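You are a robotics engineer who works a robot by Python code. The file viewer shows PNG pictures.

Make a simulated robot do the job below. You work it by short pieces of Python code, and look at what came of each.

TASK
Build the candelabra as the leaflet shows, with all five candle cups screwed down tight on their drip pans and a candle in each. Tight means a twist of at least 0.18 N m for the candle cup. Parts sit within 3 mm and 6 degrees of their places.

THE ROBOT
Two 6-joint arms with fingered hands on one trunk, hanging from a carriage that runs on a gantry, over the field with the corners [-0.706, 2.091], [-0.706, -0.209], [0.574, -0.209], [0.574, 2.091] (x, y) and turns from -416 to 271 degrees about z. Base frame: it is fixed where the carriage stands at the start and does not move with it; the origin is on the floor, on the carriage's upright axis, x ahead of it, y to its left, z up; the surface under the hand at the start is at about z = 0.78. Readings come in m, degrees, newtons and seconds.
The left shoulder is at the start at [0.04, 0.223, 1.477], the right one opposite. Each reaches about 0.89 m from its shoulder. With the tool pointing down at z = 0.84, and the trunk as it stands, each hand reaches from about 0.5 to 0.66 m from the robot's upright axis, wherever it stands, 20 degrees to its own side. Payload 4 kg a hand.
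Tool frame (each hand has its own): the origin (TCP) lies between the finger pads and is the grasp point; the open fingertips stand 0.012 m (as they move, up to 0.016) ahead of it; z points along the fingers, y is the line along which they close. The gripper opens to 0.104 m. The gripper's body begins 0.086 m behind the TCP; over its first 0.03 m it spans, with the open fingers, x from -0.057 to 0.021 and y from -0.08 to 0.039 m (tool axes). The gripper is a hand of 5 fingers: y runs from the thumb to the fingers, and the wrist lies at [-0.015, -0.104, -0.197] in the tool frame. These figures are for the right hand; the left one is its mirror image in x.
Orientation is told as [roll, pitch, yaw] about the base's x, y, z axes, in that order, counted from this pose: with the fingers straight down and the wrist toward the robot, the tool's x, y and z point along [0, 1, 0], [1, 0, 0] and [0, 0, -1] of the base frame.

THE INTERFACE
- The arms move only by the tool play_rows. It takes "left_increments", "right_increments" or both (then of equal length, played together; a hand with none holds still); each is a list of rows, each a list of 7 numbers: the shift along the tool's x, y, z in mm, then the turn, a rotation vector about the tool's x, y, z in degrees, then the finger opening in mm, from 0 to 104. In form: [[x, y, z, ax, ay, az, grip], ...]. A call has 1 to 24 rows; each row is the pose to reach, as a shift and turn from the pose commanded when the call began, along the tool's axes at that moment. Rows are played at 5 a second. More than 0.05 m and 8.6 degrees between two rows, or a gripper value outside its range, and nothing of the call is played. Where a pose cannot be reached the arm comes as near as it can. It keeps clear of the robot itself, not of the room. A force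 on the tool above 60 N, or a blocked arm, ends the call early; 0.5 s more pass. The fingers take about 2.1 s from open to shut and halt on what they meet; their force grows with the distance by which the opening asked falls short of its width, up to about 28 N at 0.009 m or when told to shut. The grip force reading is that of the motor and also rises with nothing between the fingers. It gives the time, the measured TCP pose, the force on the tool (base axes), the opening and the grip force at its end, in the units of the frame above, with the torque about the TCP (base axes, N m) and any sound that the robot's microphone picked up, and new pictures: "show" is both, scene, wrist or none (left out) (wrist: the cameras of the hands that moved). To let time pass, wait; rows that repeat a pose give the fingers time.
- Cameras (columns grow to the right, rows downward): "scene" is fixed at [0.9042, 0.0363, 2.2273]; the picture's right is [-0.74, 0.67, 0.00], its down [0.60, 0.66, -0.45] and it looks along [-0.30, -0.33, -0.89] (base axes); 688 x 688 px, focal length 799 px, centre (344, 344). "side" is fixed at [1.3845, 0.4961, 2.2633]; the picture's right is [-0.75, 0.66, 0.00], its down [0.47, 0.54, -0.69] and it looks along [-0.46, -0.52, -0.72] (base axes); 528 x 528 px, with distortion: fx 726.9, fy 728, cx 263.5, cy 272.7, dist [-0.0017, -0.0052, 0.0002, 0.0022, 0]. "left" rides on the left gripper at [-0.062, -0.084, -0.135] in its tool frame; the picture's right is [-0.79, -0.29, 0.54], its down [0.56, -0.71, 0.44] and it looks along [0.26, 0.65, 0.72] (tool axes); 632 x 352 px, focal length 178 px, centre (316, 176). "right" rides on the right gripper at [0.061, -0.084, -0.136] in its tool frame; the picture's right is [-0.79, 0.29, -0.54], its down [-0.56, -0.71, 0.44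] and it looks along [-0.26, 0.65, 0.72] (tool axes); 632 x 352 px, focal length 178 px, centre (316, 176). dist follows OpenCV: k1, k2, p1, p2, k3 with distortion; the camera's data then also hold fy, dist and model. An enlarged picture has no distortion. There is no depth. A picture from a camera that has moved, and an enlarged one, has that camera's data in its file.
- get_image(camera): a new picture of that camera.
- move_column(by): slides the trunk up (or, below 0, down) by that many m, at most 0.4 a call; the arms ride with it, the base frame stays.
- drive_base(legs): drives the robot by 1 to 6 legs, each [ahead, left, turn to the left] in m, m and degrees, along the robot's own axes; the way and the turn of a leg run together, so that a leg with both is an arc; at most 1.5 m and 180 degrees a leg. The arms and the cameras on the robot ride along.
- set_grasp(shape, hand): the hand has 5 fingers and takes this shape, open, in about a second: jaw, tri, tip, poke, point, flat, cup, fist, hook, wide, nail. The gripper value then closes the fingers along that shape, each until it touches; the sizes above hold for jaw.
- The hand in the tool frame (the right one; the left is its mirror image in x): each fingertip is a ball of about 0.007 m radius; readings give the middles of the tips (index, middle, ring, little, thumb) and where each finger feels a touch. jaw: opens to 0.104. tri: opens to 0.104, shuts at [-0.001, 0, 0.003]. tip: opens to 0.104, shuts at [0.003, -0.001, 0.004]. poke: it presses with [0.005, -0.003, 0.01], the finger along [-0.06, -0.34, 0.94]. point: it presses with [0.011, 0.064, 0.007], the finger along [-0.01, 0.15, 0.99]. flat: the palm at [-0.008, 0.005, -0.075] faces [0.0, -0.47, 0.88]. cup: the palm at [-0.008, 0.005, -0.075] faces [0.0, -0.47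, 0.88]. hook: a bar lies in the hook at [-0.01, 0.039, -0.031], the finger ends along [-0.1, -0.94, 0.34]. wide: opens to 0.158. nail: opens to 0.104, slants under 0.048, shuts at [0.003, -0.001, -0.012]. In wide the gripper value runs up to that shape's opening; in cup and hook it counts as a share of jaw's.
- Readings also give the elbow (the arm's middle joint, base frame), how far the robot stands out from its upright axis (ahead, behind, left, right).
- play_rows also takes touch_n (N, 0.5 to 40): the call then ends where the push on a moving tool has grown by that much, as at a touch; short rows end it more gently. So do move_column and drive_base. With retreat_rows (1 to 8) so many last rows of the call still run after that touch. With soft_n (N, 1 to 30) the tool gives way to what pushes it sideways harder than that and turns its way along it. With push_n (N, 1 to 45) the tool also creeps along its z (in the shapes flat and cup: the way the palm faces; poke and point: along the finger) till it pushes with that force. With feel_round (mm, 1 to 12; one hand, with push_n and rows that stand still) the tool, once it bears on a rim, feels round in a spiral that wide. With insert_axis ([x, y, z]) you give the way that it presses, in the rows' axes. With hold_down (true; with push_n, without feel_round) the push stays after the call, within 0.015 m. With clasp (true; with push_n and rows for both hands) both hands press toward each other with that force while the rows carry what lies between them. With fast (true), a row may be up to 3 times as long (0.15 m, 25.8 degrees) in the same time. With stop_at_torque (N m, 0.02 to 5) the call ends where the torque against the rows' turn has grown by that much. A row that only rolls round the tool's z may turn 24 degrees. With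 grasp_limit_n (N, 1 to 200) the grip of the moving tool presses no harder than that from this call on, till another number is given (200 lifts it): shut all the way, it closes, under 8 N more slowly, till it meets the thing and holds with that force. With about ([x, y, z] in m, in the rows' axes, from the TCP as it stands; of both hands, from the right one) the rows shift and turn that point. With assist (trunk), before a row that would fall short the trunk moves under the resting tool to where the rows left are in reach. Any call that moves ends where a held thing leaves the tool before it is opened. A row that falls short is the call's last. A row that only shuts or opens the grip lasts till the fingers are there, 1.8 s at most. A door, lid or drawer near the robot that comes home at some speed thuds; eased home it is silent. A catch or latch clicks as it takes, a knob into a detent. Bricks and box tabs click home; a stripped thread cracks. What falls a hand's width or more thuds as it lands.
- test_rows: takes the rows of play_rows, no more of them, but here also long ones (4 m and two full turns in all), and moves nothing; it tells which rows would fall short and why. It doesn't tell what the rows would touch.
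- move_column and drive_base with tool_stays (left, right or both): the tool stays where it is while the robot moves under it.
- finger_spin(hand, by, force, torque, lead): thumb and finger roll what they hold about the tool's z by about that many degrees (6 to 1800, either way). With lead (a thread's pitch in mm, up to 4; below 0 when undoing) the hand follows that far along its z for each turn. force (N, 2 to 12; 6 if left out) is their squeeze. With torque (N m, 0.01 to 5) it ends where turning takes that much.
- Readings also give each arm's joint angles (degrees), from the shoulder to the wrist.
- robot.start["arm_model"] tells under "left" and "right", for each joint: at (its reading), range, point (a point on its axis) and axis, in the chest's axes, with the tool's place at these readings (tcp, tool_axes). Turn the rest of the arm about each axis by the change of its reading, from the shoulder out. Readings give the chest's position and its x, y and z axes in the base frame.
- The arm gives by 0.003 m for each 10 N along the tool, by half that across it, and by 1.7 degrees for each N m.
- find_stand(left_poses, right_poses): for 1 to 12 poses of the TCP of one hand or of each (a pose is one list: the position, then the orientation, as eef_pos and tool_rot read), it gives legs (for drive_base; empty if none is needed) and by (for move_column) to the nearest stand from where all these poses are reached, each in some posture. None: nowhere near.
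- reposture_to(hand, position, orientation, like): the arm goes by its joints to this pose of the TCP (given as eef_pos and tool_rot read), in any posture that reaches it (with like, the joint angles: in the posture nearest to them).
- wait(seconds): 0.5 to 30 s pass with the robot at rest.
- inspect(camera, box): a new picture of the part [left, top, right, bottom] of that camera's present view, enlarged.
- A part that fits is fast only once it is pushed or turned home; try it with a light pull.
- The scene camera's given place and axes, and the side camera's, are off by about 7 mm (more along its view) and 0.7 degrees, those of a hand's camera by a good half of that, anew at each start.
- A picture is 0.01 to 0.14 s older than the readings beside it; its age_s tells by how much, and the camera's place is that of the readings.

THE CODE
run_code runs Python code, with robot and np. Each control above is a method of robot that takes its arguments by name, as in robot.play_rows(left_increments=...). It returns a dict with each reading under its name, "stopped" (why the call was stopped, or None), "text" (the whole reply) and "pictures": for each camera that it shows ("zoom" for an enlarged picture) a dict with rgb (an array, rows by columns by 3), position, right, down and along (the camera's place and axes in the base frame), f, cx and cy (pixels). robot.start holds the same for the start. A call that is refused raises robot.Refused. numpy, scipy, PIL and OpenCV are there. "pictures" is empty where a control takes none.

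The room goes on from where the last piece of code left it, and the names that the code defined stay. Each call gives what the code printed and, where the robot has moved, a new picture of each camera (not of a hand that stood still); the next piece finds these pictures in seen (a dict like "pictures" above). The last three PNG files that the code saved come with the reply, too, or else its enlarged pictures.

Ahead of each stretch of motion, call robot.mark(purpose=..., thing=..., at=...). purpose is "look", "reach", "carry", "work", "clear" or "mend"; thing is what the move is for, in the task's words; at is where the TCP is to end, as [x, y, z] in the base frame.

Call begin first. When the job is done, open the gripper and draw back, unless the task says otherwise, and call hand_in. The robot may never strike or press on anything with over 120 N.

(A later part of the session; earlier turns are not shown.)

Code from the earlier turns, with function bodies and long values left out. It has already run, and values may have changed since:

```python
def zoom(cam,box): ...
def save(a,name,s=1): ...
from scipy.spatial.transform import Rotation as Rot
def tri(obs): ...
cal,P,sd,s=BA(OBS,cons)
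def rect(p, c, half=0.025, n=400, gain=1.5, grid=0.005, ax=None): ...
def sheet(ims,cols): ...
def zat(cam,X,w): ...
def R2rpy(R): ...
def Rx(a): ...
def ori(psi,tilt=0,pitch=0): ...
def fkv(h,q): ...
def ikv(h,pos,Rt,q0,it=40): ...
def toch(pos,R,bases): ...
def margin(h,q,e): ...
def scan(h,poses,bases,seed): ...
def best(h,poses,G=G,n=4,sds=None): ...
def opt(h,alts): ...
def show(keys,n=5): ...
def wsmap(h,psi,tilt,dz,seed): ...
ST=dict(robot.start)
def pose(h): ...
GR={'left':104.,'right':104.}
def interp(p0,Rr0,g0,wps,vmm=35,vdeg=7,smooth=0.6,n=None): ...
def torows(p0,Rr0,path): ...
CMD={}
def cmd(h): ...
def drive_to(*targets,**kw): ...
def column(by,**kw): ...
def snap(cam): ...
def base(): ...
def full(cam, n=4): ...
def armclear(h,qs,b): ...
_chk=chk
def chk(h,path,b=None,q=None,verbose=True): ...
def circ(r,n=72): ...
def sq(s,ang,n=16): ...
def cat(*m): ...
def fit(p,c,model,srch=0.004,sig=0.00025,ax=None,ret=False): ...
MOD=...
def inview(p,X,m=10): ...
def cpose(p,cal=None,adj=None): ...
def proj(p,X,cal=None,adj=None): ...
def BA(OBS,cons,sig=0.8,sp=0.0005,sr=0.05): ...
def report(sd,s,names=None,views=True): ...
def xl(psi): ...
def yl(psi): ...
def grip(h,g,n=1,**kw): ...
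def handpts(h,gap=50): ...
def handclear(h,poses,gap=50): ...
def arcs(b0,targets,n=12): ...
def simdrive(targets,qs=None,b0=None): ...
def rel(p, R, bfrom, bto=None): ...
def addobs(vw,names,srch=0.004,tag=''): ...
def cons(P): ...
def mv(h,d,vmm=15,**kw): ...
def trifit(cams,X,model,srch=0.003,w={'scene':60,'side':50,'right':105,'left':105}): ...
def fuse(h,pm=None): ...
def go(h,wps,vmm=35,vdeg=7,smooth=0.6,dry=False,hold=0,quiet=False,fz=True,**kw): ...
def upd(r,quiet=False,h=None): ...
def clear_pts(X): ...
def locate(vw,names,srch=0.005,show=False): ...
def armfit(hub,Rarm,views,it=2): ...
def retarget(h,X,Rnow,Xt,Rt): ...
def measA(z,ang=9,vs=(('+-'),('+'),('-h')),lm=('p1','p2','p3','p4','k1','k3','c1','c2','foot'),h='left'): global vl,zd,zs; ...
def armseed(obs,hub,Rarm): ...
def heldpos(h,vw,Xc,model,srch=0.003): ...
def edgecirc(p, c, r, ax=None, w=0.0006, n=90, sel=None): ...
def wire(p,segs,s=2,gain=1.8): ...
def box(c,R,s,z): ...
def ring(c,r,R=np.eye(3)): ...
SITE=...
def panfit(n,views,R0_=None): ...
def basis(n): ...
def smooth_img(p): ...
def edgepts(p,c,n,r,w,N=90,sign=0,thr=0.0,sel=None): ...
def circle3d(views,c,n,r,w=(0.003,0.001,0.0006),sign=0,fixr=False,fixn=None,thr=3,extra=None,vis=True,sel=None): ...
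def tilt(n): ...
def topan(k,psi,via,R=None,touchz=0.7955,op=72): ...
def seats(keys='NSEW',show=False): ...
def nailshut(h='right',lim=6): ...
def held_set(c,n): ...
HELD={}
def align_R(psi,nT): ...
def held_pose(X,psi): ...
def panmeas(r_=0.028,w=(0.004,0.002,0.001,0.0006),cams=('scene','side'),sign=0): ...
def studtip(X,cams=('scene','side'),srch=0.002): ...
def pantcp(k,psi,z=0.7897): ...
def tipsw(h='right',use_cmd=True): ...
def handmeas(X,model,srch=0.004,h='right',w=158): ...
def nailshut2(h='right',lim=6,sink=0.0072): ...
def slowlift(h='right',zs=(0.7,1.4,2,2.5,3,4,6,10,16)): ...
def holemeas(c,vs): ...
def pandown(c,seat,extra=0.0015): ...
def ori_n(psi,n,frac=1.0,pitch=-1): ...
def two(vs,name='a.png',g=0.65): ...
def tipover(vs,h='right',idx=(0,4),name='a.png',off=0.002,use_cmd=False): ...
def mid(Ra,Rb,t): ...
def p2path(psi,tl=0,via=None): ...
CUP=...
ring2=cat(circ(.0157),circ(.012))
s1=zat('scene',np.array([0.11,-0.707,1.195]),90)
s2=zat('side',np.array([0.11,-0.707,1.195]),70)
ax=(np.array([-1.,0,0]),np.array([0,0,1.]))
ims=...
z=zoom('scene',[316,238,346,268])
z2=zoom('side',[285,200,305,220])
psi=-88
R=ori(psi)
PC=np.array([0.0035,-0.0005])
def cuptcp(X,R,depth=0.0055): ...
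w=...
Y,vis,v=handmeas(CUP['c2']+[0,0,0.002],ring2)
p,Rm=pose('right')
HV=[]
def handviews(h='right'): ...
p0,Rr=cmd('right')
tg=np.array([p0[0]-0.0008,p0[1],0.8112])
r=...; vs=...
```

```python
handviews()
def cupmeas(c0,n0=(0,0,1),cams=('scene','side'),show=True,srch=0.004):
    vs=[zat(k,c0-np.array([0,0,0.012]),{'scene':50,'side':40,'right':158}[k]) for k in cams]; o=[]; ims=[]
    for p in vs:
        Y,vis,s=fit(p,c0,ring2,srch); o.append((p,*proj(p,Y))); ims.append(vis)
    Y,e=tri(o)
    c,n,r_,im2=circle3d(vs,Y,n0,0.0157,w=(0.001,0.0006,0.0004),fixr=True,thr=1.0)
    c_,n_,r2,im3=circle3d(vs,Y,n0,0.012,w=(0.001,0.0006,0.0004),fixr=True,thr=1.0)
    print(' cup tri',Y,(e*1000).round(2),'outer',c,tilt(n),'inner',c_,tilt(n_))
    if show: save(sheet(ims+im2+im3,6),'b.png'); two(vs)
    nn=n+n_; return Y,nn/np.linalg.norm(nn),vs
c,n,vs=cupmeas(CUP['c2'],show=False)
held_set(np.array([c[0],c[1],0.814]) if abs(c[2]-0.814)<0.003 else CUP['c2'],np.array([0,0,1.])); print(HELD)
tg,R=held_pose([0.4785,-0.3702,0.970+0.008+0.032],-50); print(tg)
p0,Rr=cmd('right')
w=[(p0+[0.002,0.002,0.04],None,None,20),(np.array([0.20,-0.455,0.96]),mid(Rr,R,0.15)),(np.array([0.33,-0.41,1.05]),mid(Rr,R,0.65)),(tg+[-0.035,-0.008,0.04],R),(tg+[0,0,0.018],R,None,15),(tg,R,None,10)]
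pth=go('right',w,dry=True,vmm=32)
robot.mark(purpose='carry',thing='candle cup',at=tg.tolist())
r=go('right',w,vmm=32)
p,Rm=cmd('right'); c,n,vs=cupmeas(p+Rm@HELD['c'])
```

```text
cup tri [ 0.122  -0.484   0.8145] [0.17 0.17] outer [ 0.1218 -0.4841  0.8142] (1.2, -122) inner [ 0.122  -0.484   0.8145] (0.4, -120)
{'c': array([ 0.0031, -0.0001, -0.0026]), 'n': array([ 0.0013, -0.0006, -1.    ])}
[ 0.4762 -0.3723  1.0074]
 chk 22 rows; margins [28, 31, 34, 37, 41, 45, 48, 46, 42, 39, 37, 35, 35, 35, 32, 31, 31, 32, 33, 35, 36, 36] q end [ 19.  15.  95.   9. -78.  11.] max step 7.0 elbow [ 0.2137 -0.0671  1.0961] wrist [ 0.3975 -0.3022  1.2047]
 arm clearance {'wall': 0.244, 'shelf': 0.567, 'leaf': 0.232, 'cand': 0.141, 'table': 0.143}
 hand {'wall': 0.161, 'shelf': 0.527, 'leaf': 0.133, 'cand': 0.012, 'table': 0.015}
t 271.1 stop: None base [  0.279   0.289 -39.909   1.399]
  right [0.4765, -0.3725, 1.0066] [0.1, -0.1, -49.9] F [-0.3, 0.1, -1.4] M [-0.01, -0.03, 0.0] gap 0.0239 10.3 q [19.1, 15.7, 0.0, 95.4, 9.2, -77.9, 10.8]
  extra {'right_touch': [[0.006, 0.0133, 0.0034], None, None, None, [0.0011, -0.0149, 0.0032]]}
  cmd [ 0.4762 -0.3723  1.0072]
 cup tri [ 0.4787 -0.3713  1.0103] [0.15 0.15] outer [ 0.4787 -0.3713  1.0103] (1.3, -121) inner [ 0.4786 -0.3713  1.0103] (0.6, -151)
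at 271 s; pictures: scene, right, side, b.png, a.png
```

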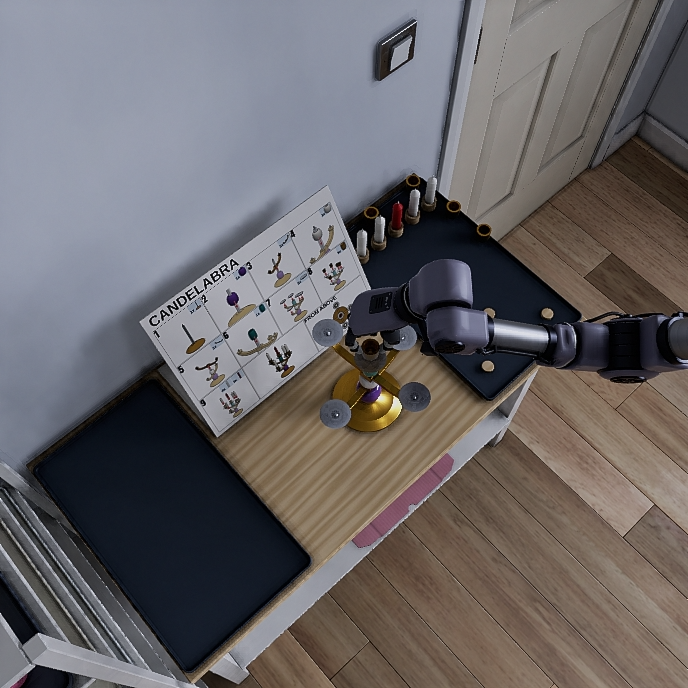

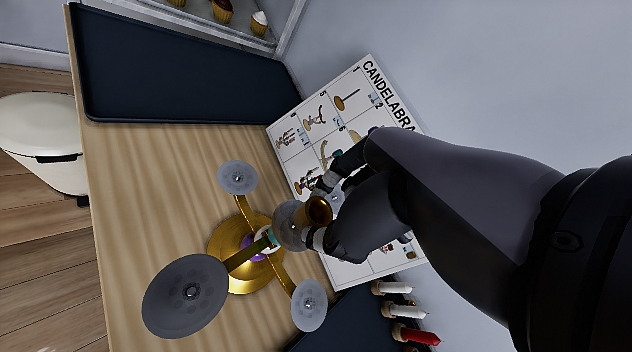

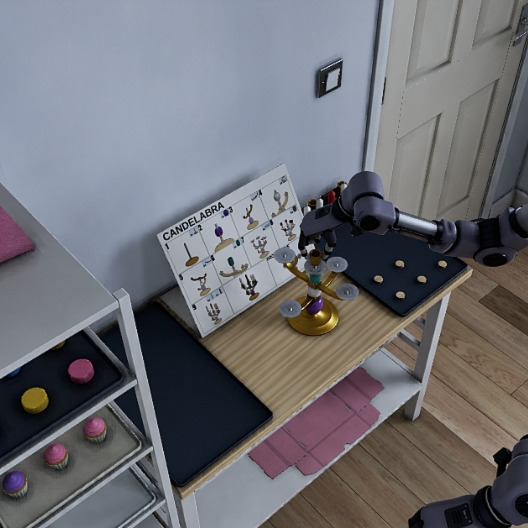

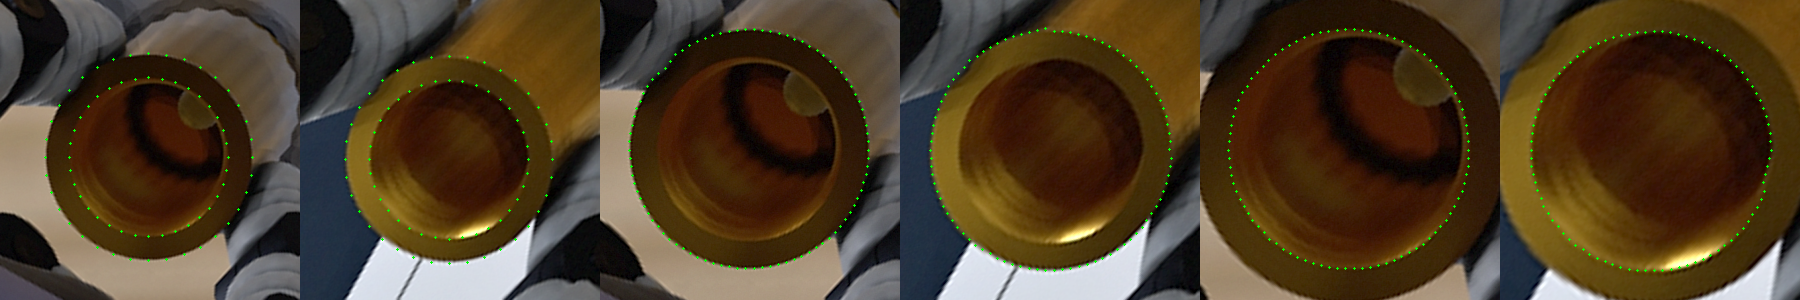

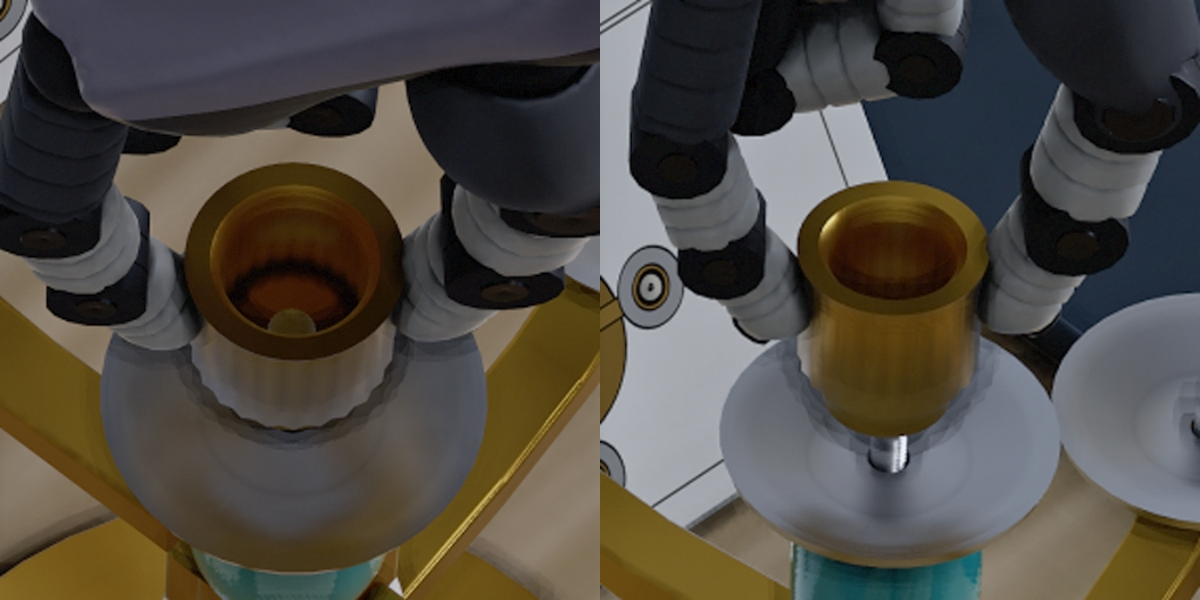

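```python
handviews(); held_set(c,n)
p0,Rr=cmd('right'); d=np.array([-0.0004,0.0008,0])
tg=p0+d-[0,0,0.016]
robot.mark(purpose='carry',thing='candle cup',at=(p0+d-[0,0,0.011]).tolist())
r=go('right',[(p0+d-[0,0,0.005],None,None,4),(tg,None,None,2)],touch_n=2.5,smooth=0.3)
p,Rm=cmd('right'); c,n,vs=cupmeas(p+Rm@HELD['c']); print(r['text'][-900:])
```

```text
t 273.1 stop: stopped in row 7 (right hand): the force on the tool changed by as much as was asked; the commanded pose now lies on the row's line, as far along as the tool got base [  0.279   0.289 -39.909   1.399]
  right [0.4765, -0.3725, 0.9946] [0.1, -0.1, -49.9] F [0.4, 0.2, 1.6] M [0.0, 0.0, -0.01] gap 0.0241 9.9 q [18.4, 15.3, 0.0, 94.2, 8.9, -75.9, 10.7]
  extra {'right_touch': [[0.0053, 0.0132, 0.0041], None, None, None, [0.0016, -0.0147, 0.0033]]}
  cmd [ 0.4758 -0.3715  0.9946]
 cup tri [ 0.4785 -0.3701  0.9986] [0.1 0.1] outer [ 0.4785 -0.3701  0.9985] (0.7, -131) inner [ 0.4784 -0.3701  0.9985] (0.6, 132)
ght_moment: [0.0, 0.0, -0.01]
right_finger_gap: 0.0241
right_grasp_force: 9.9
right_shape: tip
right_fingertips: [[0.0071, 0.0167, 0.0041], [-0.0107, -0.0023, -0.0592], [-0.0266, -0.005, -0.0653], [-0.043, -0.0071, -0.071], [0.0, -0.0197, 0.0025]]
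right_touch: [[0.0053, 0.0132, 0.0041], -, -, -, [0.0016, -0.0147, 0.0033]]
right_joint angles: [18.4, 15.3, 0.0, 94.2, 8.9, -75.9, 10.7]
right_elbow: [0.2131, -0.0618, 1.0947]
right joints allow a turn about the tool's z of: [140.0, -110.0]
trunk travel left (down, up): [-0.652, 0.148]
robot x, y, heading: [0.2779, 0.2874, -39.9]
stands out: [0.62, 0.094, 0.517, 0.447]
chest position: [0.2792, 0.2886, 1.3992]
chest axes: [[0.7671, -0.6416, 0.0], [0.6416, 0.7671, 0.0], [0.0, 0.0, 1.0]]
stopped in row 7 (right hand): the force on the tool changed by as much as was asked; the commanded pose now lies on the row's line, as far along as the tool got
at 273 s; pictures: scene, right, side, b.png, a.png
```

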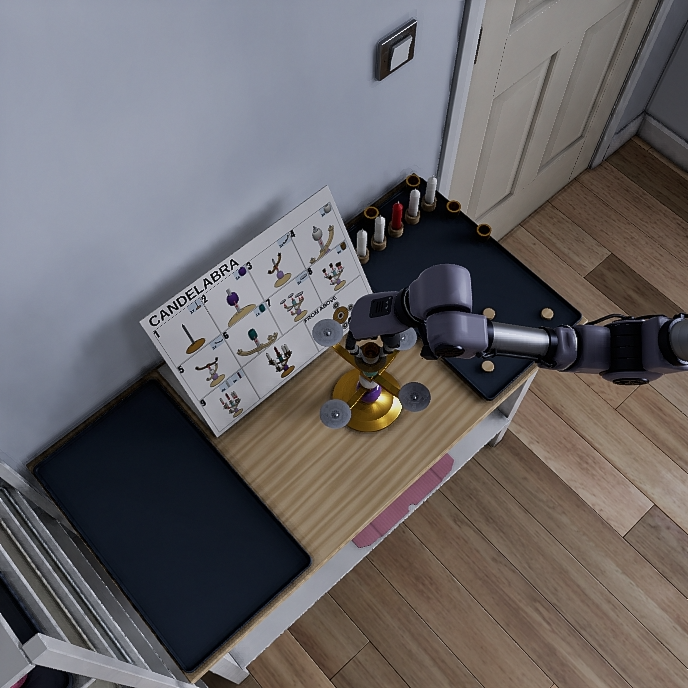

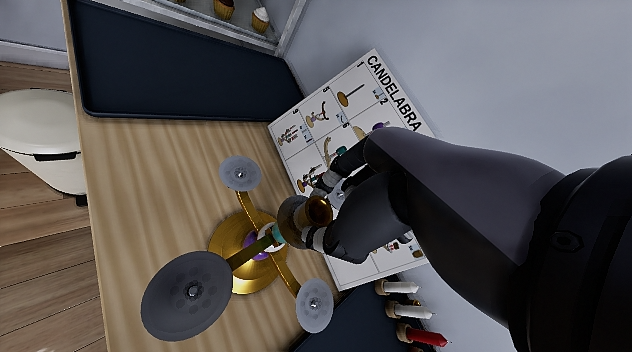

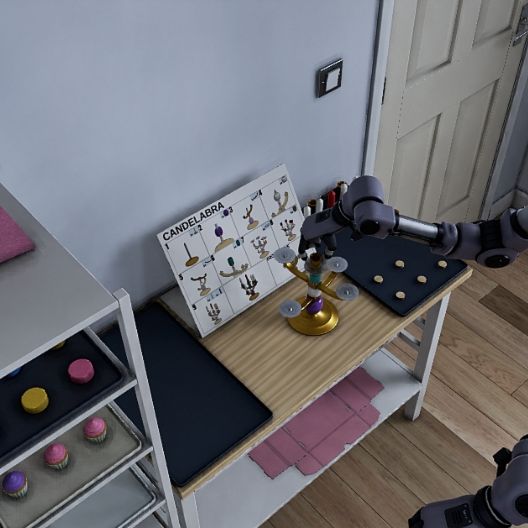

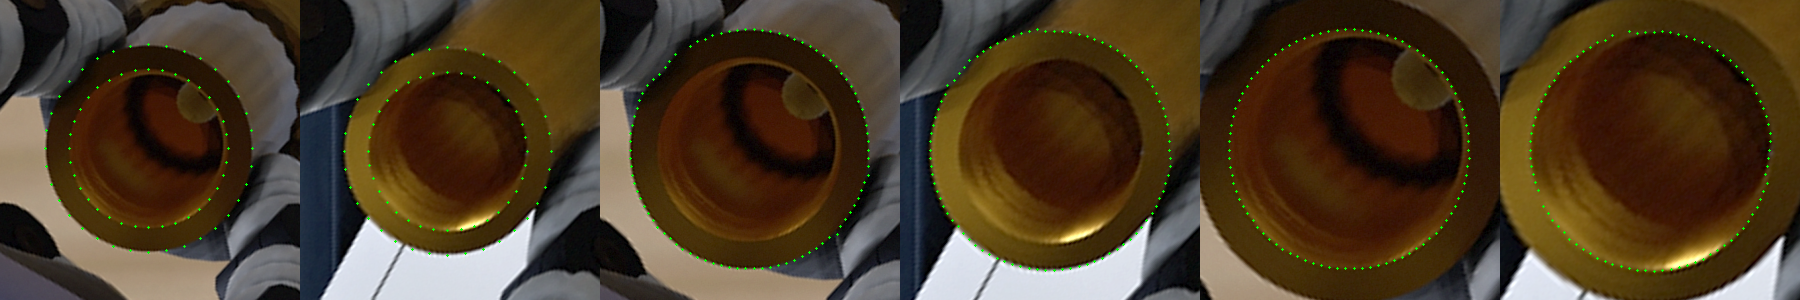

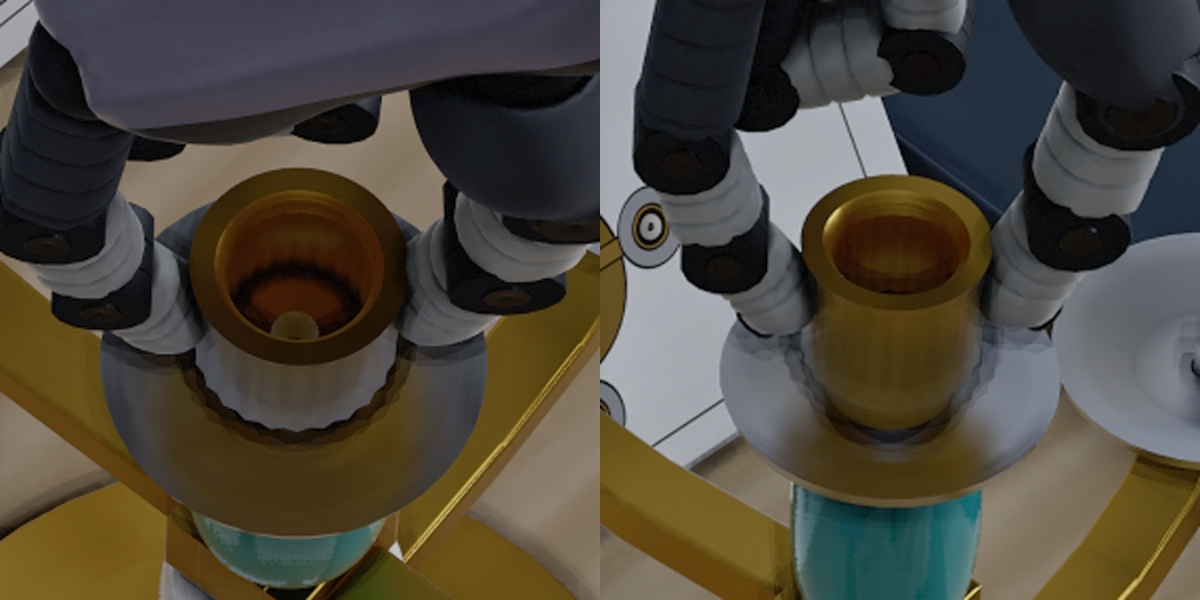

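```python
z0=c[2]
robot.mark(purpose='work',thing='candle cup',at=(cmd('right')[0]-[0,0,0.004]).tolist())
def spin(h='right',**kw):
    t0=ST['time_s']; r=robot.finger_spin(hand=h,**kw); CMD.pop(h,None); upd(r,h=h); GR[h]=round(r[h+'_finger_gap']*1000,1)
    print('  took %.1f s'%(ST['time_s']-t0), r[h+'_fingertips']); print('  >',[l for l in r['text'].split('\n') if not l.startswith(('left','right_','time','trunk','robot x','stands','chest'))]); return r
r=spin(by=360,force=6,torque=0.1,lead=1.0)
c,n,vs=cupmeas(c-[0,0,0.001]); print('sank',(z0-c[2])*1000)
```

```text
t 319.6 stop: None base [  0.279   0.289 -39.909   1.399]
  right [0.4788, -0.3703, 0.9937] [0.4, -0.2, -50.2] F [-0.97, 0.07, 0.17] M [0.0, -0.02, -0.02] gap 0.0297 0.0 q [18.3, 15.0, 0.0, 94.2, 8.7, -75.6, 11.1]
  extra {'fingers rolled': 360.0, 'strokes': 7}
  took 46.5 s [[0.0063, 0.0185, 0.0042], [-0.0107, -0.0023, -0.0592], [-0.0261, -0.0043, -0.0651], [-0.043, -0.0071, -0.071], [-0.0013, -0.0229, 0.0028]]
  > ['fingers rolled: 360.0', 'strokes: 7']
 cup tri [ 0.4785 -0.3702  0.9974] [0.11 0.11] outer [ 0.4785 -0.3701  0.9974] (0.7, -131) inner [ 0.4784 -0.3702  0.9974] (0.5, 128)
sank 1.199826613004218
at 320 s; pictures: scene, right, side, b.png, a.png
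```

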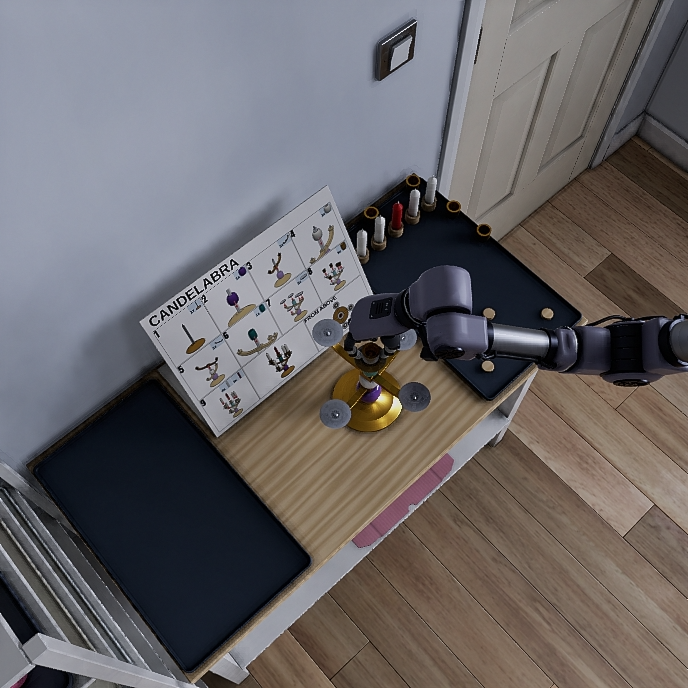

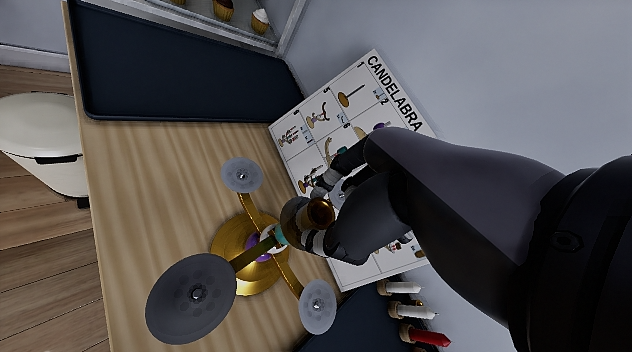

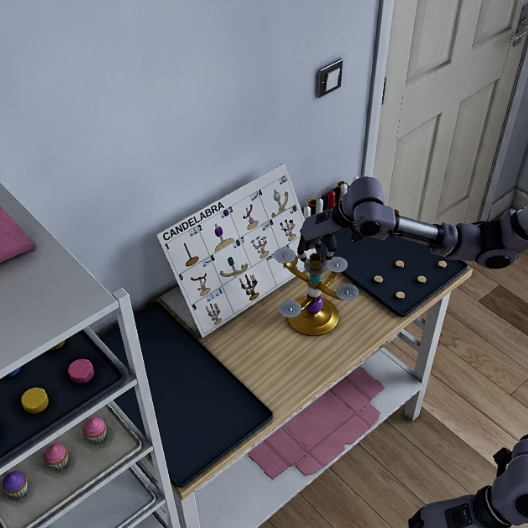

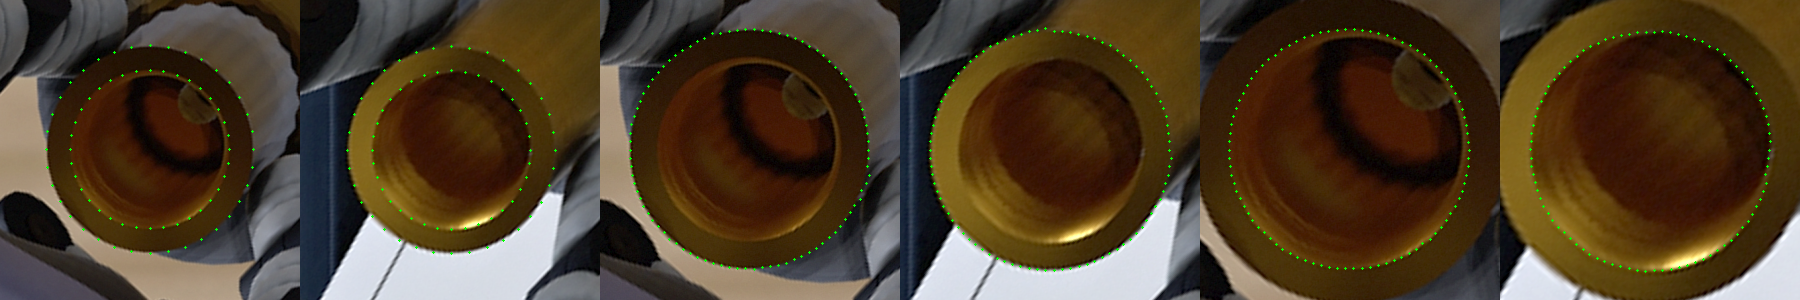

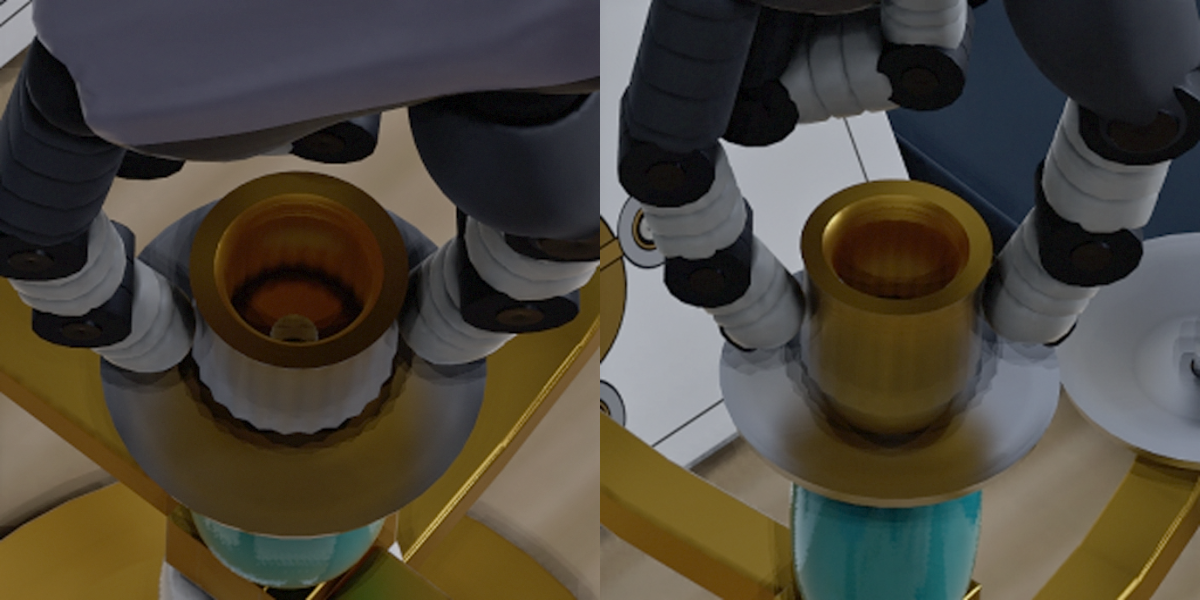

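```python
import time; w0=time.time()
z0=c[2]
r=spin(by=360,force=9,lead=1.0); print('wall',time.time()-w0)
c,n,vs=cupmeas(c-[0,0,0.001]); print('sank',(z0-c[2])*1000)
```

```text
t 349.5 stop: None base [  0.279   0.289 -39.909   1.399]
  right [0.4793, -0.3697, 0.993] [0.4, -0.4, -50.6] F [0.36, 0.38, -0.11] M [-0.02, -0.01, 0.01] gap 0.0331 0.1 q [18.1, 14.6, 0.0, 94.3, 7.9, -75.7, 11.4]
  extra {'fingers rolled': 360.0, 'strokes': 4}
  took 29.9 s [[0.0084, 0.0226, 0.0038], [-0.0097, -0.0039, -0.0465], [-0.0253, -0.0073, -0.055], [-0.0419, -0.01, -0.0612], [0.0003, -0.0252, 0.0031]]
  > ['fingers rolled: 360.0', 'strokes: 4']
wall 37.09829592704773
 cup tri [ 0.4785 -0.3702  0.9965] [0.09 0.09] outer [ 0.4784 -0.3702  0.9964] (0.6, -138) inner [ 0.478  -0.3708  0.9957] (0.1, 127)
sank 0.8948269435962164
at 350 s; pictures: scene, right, side, b.png, a.png
```

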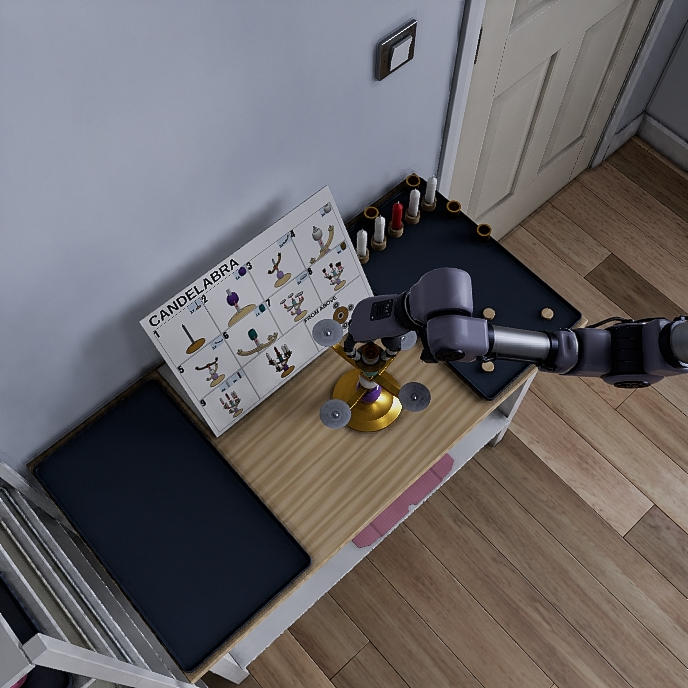

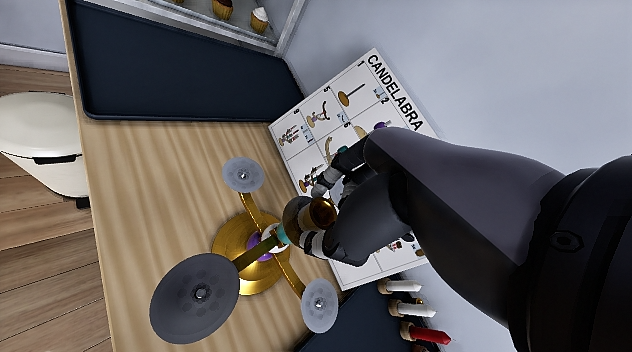

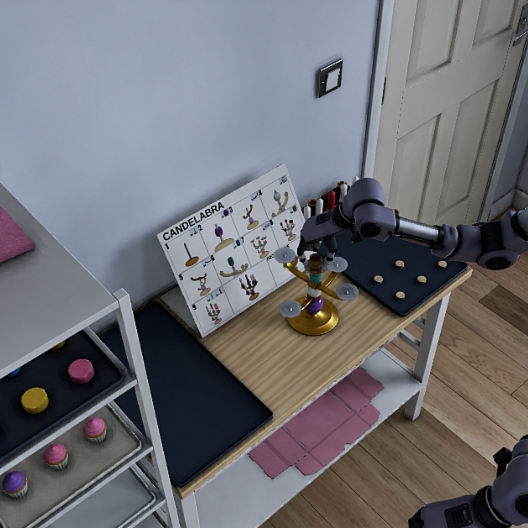

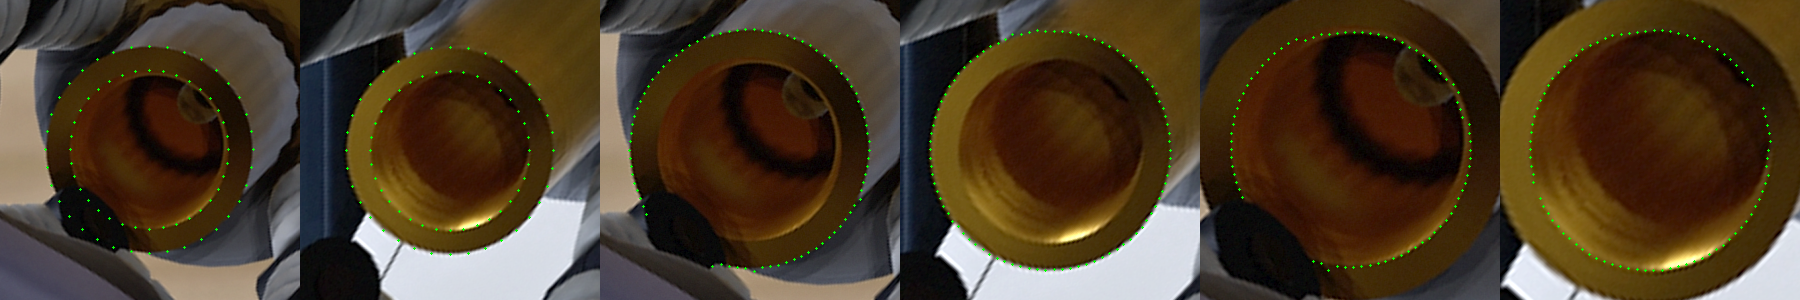

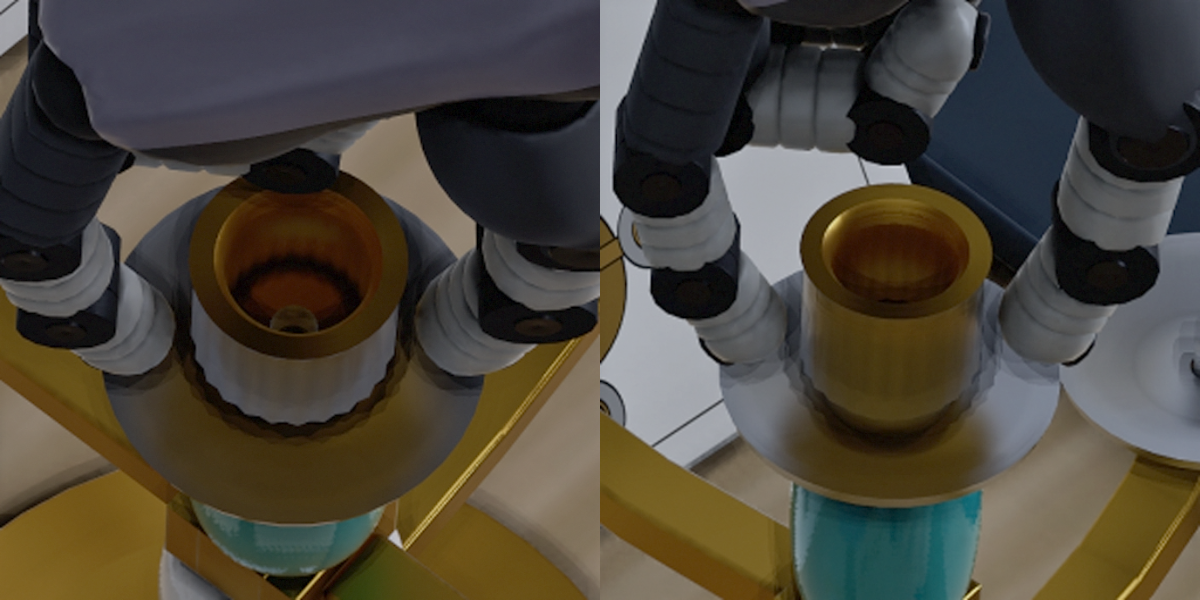

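```python
def swing(site,z,b=None,h='right',psi0=-50,q0=None):
    b=base() if b is None else np.array(b,float); out={}
    for sg in (1,-1):
        ps=psi0+sg*np.arange(0,161,10)
        pre=[] if q0 is not None else interp(*cmd(h),40,[(np.array([site[0],site[1],z])-0.003*xl(psi0),ori(psi0))])
        path=pre+[(np.array([site[0],site[1],z])-0.003*xl(a),ori(a),40) for a in ps]
        ms,qs,el=_chk(h,path,b,q0,False)
        for a,m,q in zip(ps,ms[len(pre):],qs[len(pre):]): out[int(a)]=(m,np.round(q).astype(int).tolist())
    return dict(sorted(out.items()))
for k in 'CNSEW':
    o=swing(SITE[k],SITE[k][2]+0.032); print(k,{a:v[0] for a,v in o.items()})
o=swing(SITE['C'],0.992); print({a:v[1] for a,v in o.items() if a%30==10})
```

```text
C {-210: -99, -200: -99, -190: -8, -180: 3, -170: 4, -160: 6, -150: 9, -140: 13, -130: 17, -120: 21, -110: 24, -100: 25, -90: 27, -80: 29, -70: 32, -60: 34, -50: 37, -40: 39, -30: 39, -20: 38, -10: 36, 0: 33, 10: 28, 20: 23, 30: 18, 40: 13, 50: 9, 60: 8, 70: -99, 80: -99, 90: -99, 100: -99, 110: -99}
N {-210: -99, -200: -99, -190: -99, -180: -99, -170: -99, -160: -99, -150: 3, -140: 8, -130: 13, -120: 14, -110: 14, -100: 15, -90: 16, -80: 18, -70: 21, -60: 24, -50: 28, -40: 32, -30: 34, -20: 35, -10: 35, 0: 33, 10: 29, 20: 25, 30: 19, 40: 13, 50: 7, 60: 1, 70: -99, 80: -99, 90: -99, 100: -99, 110: -99}
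S {-210: -99, -200: -99, -190: -99, -180: -99, -170: -99, -160: -99, -150: -99, -140: -99, -130: 11, -120: 23, -110: 30, -100: 31, -90: 33, -80: 35, -70: 37, -60: 39, -50: 41, -40: 43, -30: 45, -20: 40, -10: 33, 0: 18, 10: -99, 20: -99, 30: -99, 40: -99, 50: -99, 60: -99, 70: -99, 80: -99, 90: -99, 100: -99, 110: -99}
E {-210: -99, -200: -99, -190: -99, -180: -99, -170: -99, -160: -99, -150: -99, -140: -99, -130: 9, -120: 16, -110: 16, -100: 17, -90: 18, -80: 19, -70: 20, -60: 22, -50: 24, -40: 26, -30: 29, -20: 31, -10: 32, 0: 34, 10: 35, 20: 26, 30: -99, 40: -99, 50: -99, 60: -99, 70: -99, 80: -99, 90: -99, 100: -99, 110: -99}
W {-210: -99, -200: 4, -190: 7, -180: 7, -170: 9, -160: 12, -150: 15, -140: 19, -130: 24, -120: 28, -110: 33, -100: 36, -90: 38, -80: 41, -70: 44, -60: 47, -50: 50, -40: 52, -30: 53, -20: 53, -10: 49, 0: 44, 10: 38, 20: 31, 30: 24, 40: 19, 50: 15, 60: -99, 70: -99, 80: -99, 90: -99, 100: -99, 110: -99}
{-200: [60, 4, 22, -13, -115, 154], -170: [49, 1, 39, -29, -111, 124], -140: [37, 0, 61, -37, -102, 94], -110: [27, 1, 77, -33, -90, 65], -80: [21, 7, 88, -17, -80, 38], -50: [18, 15, 94, 8, -76, 11], -20: [21, 23, 91, 35, -76, -19], 10: [29, 26, 78, 53, -86, -51], 40: [43, 23, 57, 55, -101, -84], 70: [62, 17, 24, 39, -108, -122], 100: [62, 12, 25, 23, -115, -149]}
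at 350 s; pictures: none, as the robot has not moved
```

```python
AXT=np.array([0.003,-0.0007,0.0])   # cup axis in the tool frame
SCR={'h':'right','ax':np.array([0.4785,-0.3700]),'z':0.9925,'psi':-50.6,'tot':0}
def axpose(psi,z=None):
    R=ori(psi); return np.array([SCR['ax'][0],SCR['ax'][1],SCR['z'] if z is None else z])-R@AXT,R
def ease(n):
    t=np.arange(1,n+1)/n; return t-0.55*np.sin(2*np.pi*t)/(2*np.pi)
def windback(psi1,op=42,rate=15,first_open=True,quiet=True):
    h=SCR['h']; p0,Rr=cmd(h); psi0=SCR['psi']; d=psi1-psi0; n=int(np.ceil(abs(d)/rate))
    p1,R1=axpose(psi1); pa,Ra=axpose(psi0)
    # residual between the present pose and the ideal one, faded out over the rows
    ax0=p0+Rr@AXT; ax1=p1+R1@AXT; E=Rot.from_matrix(Rr@Ra.T).as_rotvec()
    rows=[[0,0,0,0,0,0,op]] if first_open else []
    for t in ease(n):
        R=Rot.from_rotvec(E*(1-t)).as_matrix()@ori(psi0+d*t); sh=Rr.T@((ax1-ax0)*t)*1000; rv=Rot.from_matrix(Rr.T@R).as_rotvec(degrees=True)
        rows.append([*map(float,sh),*map(float,rv),float(op)])
    r=robot.play_rows(**{h+'_increments':rows},about=AXT.tolist(),grasp_limit_n=200); GR[h]=op; CMD[h]=(p1,R1); SCR['psi']=psi1; upd(r,quiet,h); return r
try:
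    r=windback(25,first_open=False,quiet=False)
    print('off',((pose('right')[0]-cmd('right')[0])*1000).round(1))
except robot.Refused as e: print('refused',e)
```

```text
t 351.3 stop: None base [  0.279   0.289 -39.913   1.399]
  right [0.4806, -0.3714, 0.9917] [-0.2, -0.2, 25.3] F [0.3, 0.2, 0.0] M [-0.02, 0.04, 0.01] gap 0.0398 0.0 q [35.4, 25.1, 0.0, 69.6, 56.7, -93.9, -67.7]
off [ 0.2  1.  -0.8]
at 351 s; pictures: scene, right, side
```

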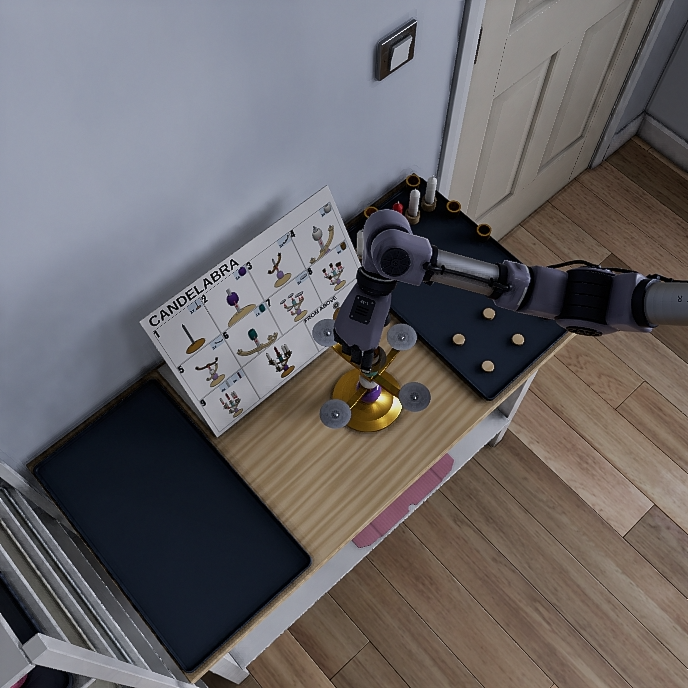

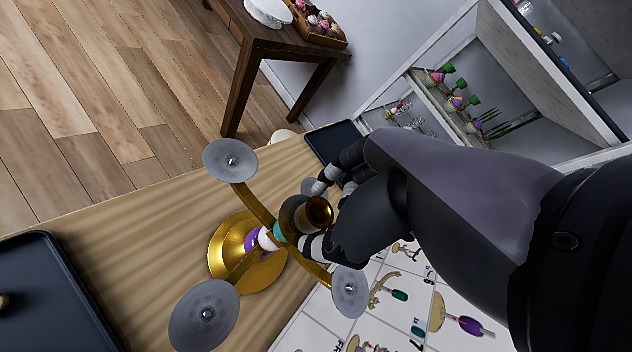

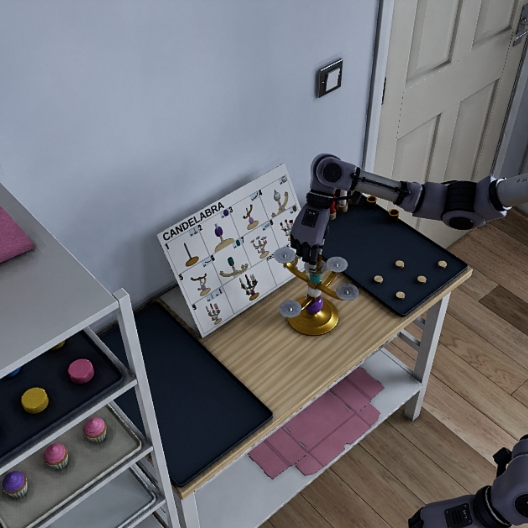

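```python
def cupintool(h='right',zt=None,show=False):
    p,Rm=pose(h); X=p+Rm@(AXT+[0,0,zt if zt is not None else -0.004]); v=zat(h,X,100)
    c_,n_,r_,ims=circle3d([v],X,-Rm[:,2],0.0157,w=(0.003,0.0015,0.0007,0.0004),fixr=True,fixn=0.02,thr=1.0)
    Y,vis,s=fit(v,X,ring2,0.005,ax=(Rm[:,0],-Rm[:,1]))
    print(' cup in tool',(Rm.T@(Y-p)*1000).round(1),'score',round(s,1),'3d',(Rm.T@(c_-p)*1000).round(1))
    if show: save(np.hstack([vis]+ims),'c.png')
    return Rm.T@(Y-p)
cupintool(zt=-0.0045,show=True); handviews()
def stroke(psi1,lim=8,tq=0.08,rate=13,quiet=False,close=True):
    h=SCR['h']; p0,Rr=cmd(h); psi0=SCR['psi']; d=psi0-psi1; n=int(np.ceil(abs(d)/rate))
    rows=[[0,0,0,0,0,0,0]] if close else []
    rows+=[[0,0,float(d*t/360),0,0,float(d*t),0] for t in ease(n)]
    r=robot.play_rows(**{h+'_increments':rows},about=AXT.tolist(),grasp_limit_n=lim,stop_at_torque=tq); GR[h]=0; upd(r,quiet,h)
    if r['stopped']:
        psi1=float(R2rpy(pose(h)[1])[2]); psi1+=360*round((psi0-d/2-psi1)/360); CMD.pop(h,None); SCR['z']-=(psi0-psi1)/360000
    else:
        SCR['z']-=d/360000; CMD[h]=axpose(psi1)
    SCR['tot']+=psi0-psi1; SCR['psi']=psi1; print('  turned',round(psi0-psi1,1),'total',round(SCR['tot'])); return r
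r=stroke(-135)
print('off',((pose('right')[0]-cmd('right')[0])*1000).round(1)); cupintool(zt=-0.0045); handviews()
def footpos():
    zs=zat('scene',P['foot'],110); Y,vis,s=fit(zs,P['foot'],MOD['foot'],0.004); print(' foot shift',((Y-P['foot'])*1000).round(2),round(s,1)); return zs
zs=footpos(); save(zs['rgb'],'a.png')
```

```text
cup in tool [ 3.8 -0.  -4.5] score 3.6 3d [ 3.6  0.3 -4. ]
t 355.4 stop: None base [  0.279   0.288 -39.913   1.399]
  right [0.4756, -0.3688, 0.9916] [0.1, -0.2, -135.0] F [0.3, -3.7, 0.4] M [-0.03, -0.02, 0.0] gap 0.0223 4.5 q [34.8, 0.1, 0.0, 64.0, -37.6, -100.0, 88.7]
  extra {'right_touch': [[0.0056, 0.0122, 0.005], None, None, None, [0.0011, -0.015, 0.0026]]}
  turned 160 total 160
off [-0.3 -0.4 -0.5]
 cup in tool [ 2.6 -1.2 -4.5] score 2.7 3d [ 2.1 -0.5 -3.5]
 foot shift [0.66 0.03 0.  ] 2.2
at 355 s; pictures: scene, right, side, c.png, a.png
```

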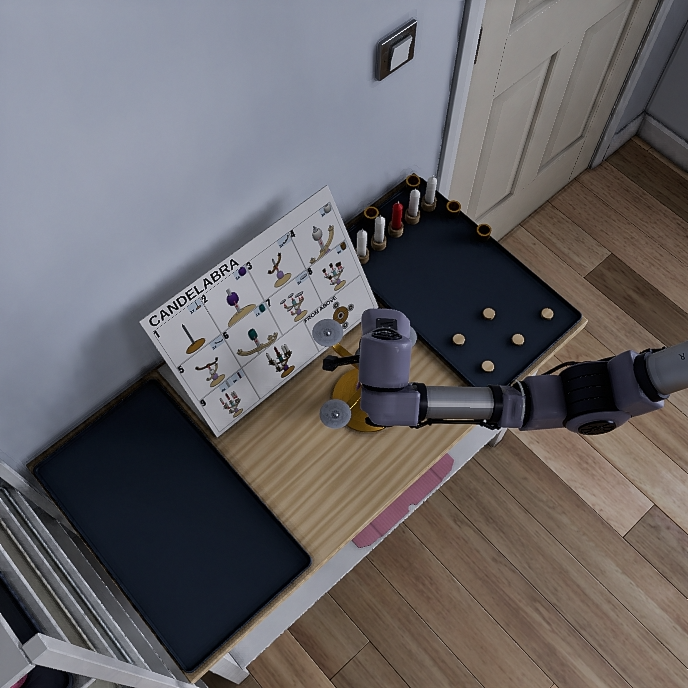

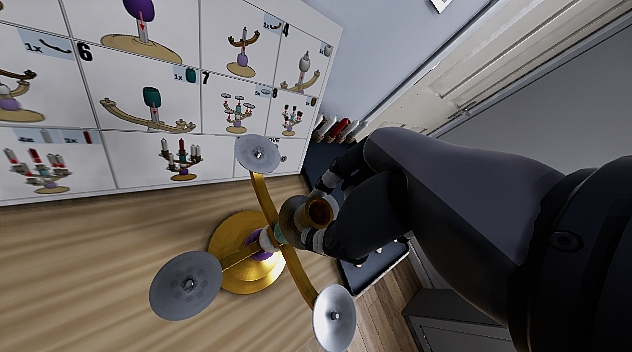

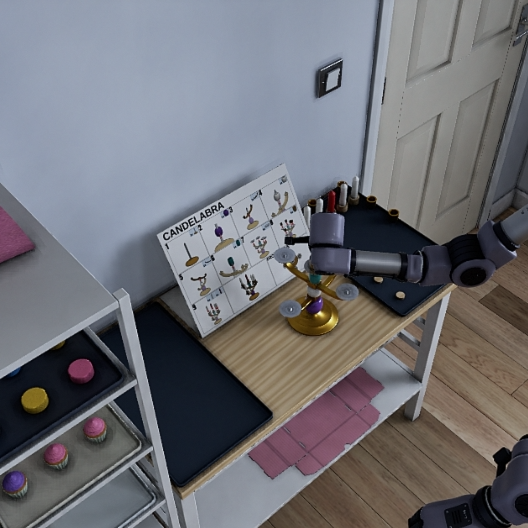

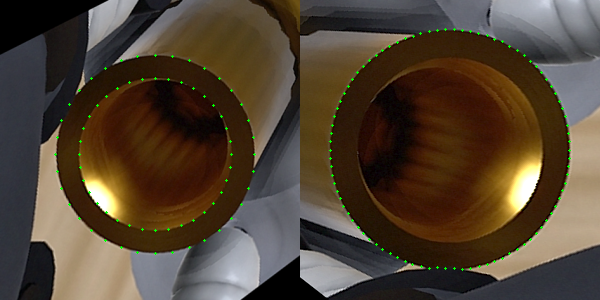

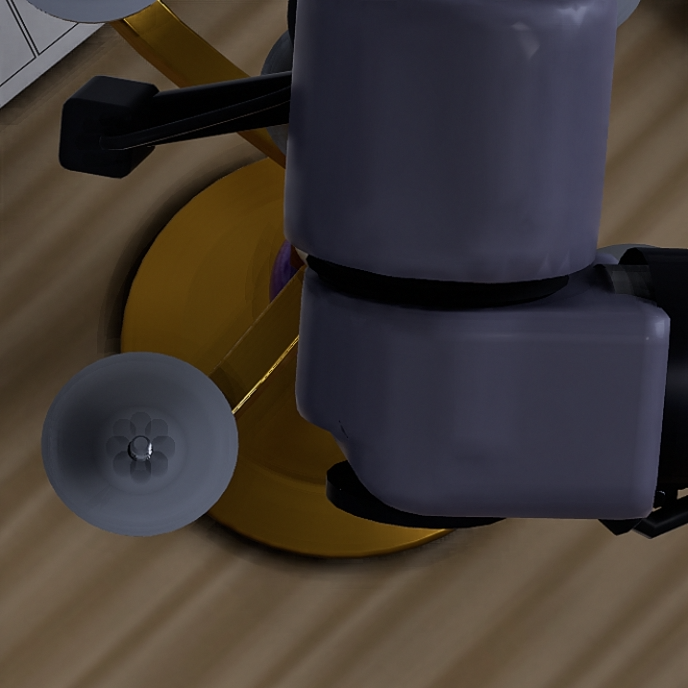

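```python
r=windback(25,rate=16,quiet=False)
print('off',((pose('right')[0]-cmd('right')[0])*1000).round(1)); cupintool(zt=-0.0045)
zs=footpos(); save(zs['rgb'],'a.png')
def pansxy(keys='NSEW',zs=None,show=False):
    out={}; ims=[]
    for k in keys:
        X=SITE[k]+[0,0,0.0072]; v=zat('scene',X,50)
        Y,vis,s=fit(v,X,circ(.028),0.006); T,vis2,s2=fit(v,SITE[k]+[0,0,0.011]+(Y-X),circ(.002,36),0.0012); ims+=[vis,vis2]
        print(' ',k,'pan',Y[:2].round(4),round(s,1),'stud',T[:2].round(4),round(s2,1),'angle',(np.degrees(np.arctan2(Y[1]-SITE['C'][1],Y[0]-SITE['C'][0]))%90).round(2),(np.degrees(np.arctan2(T[1]-SITE['C'][1],T[0]-SITE['C'][0]))%90).round(2)); out[k]=(Y,T)
    if show: save(sheet(ims,4),'b.png')
    return out
SITE['E']=np.array([0.5755,-0.3540,0.8875]); SITE['S']=np.array([0.4934,-0.4665,0.9365])
o=pansxy(show=True)
```

```text
Traceback (most recent call last):
  File "code140", line 1, in <module>
    r=windback(25,rate=16,quiet=False)
  File "code138", line 16, in windback
    r=robot.play_rows(**{h+'_increments':rows},about=AXT.tolist(),grasp_limit_n=200); GR[h]=op; CMD[h]=(p1,R1); SCR['psi']=psi1; upd(r,quiet,h); return r
Refused: row 6 steps farther than a row can; nothing moved
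at 355 s; pictures: scene, side
```

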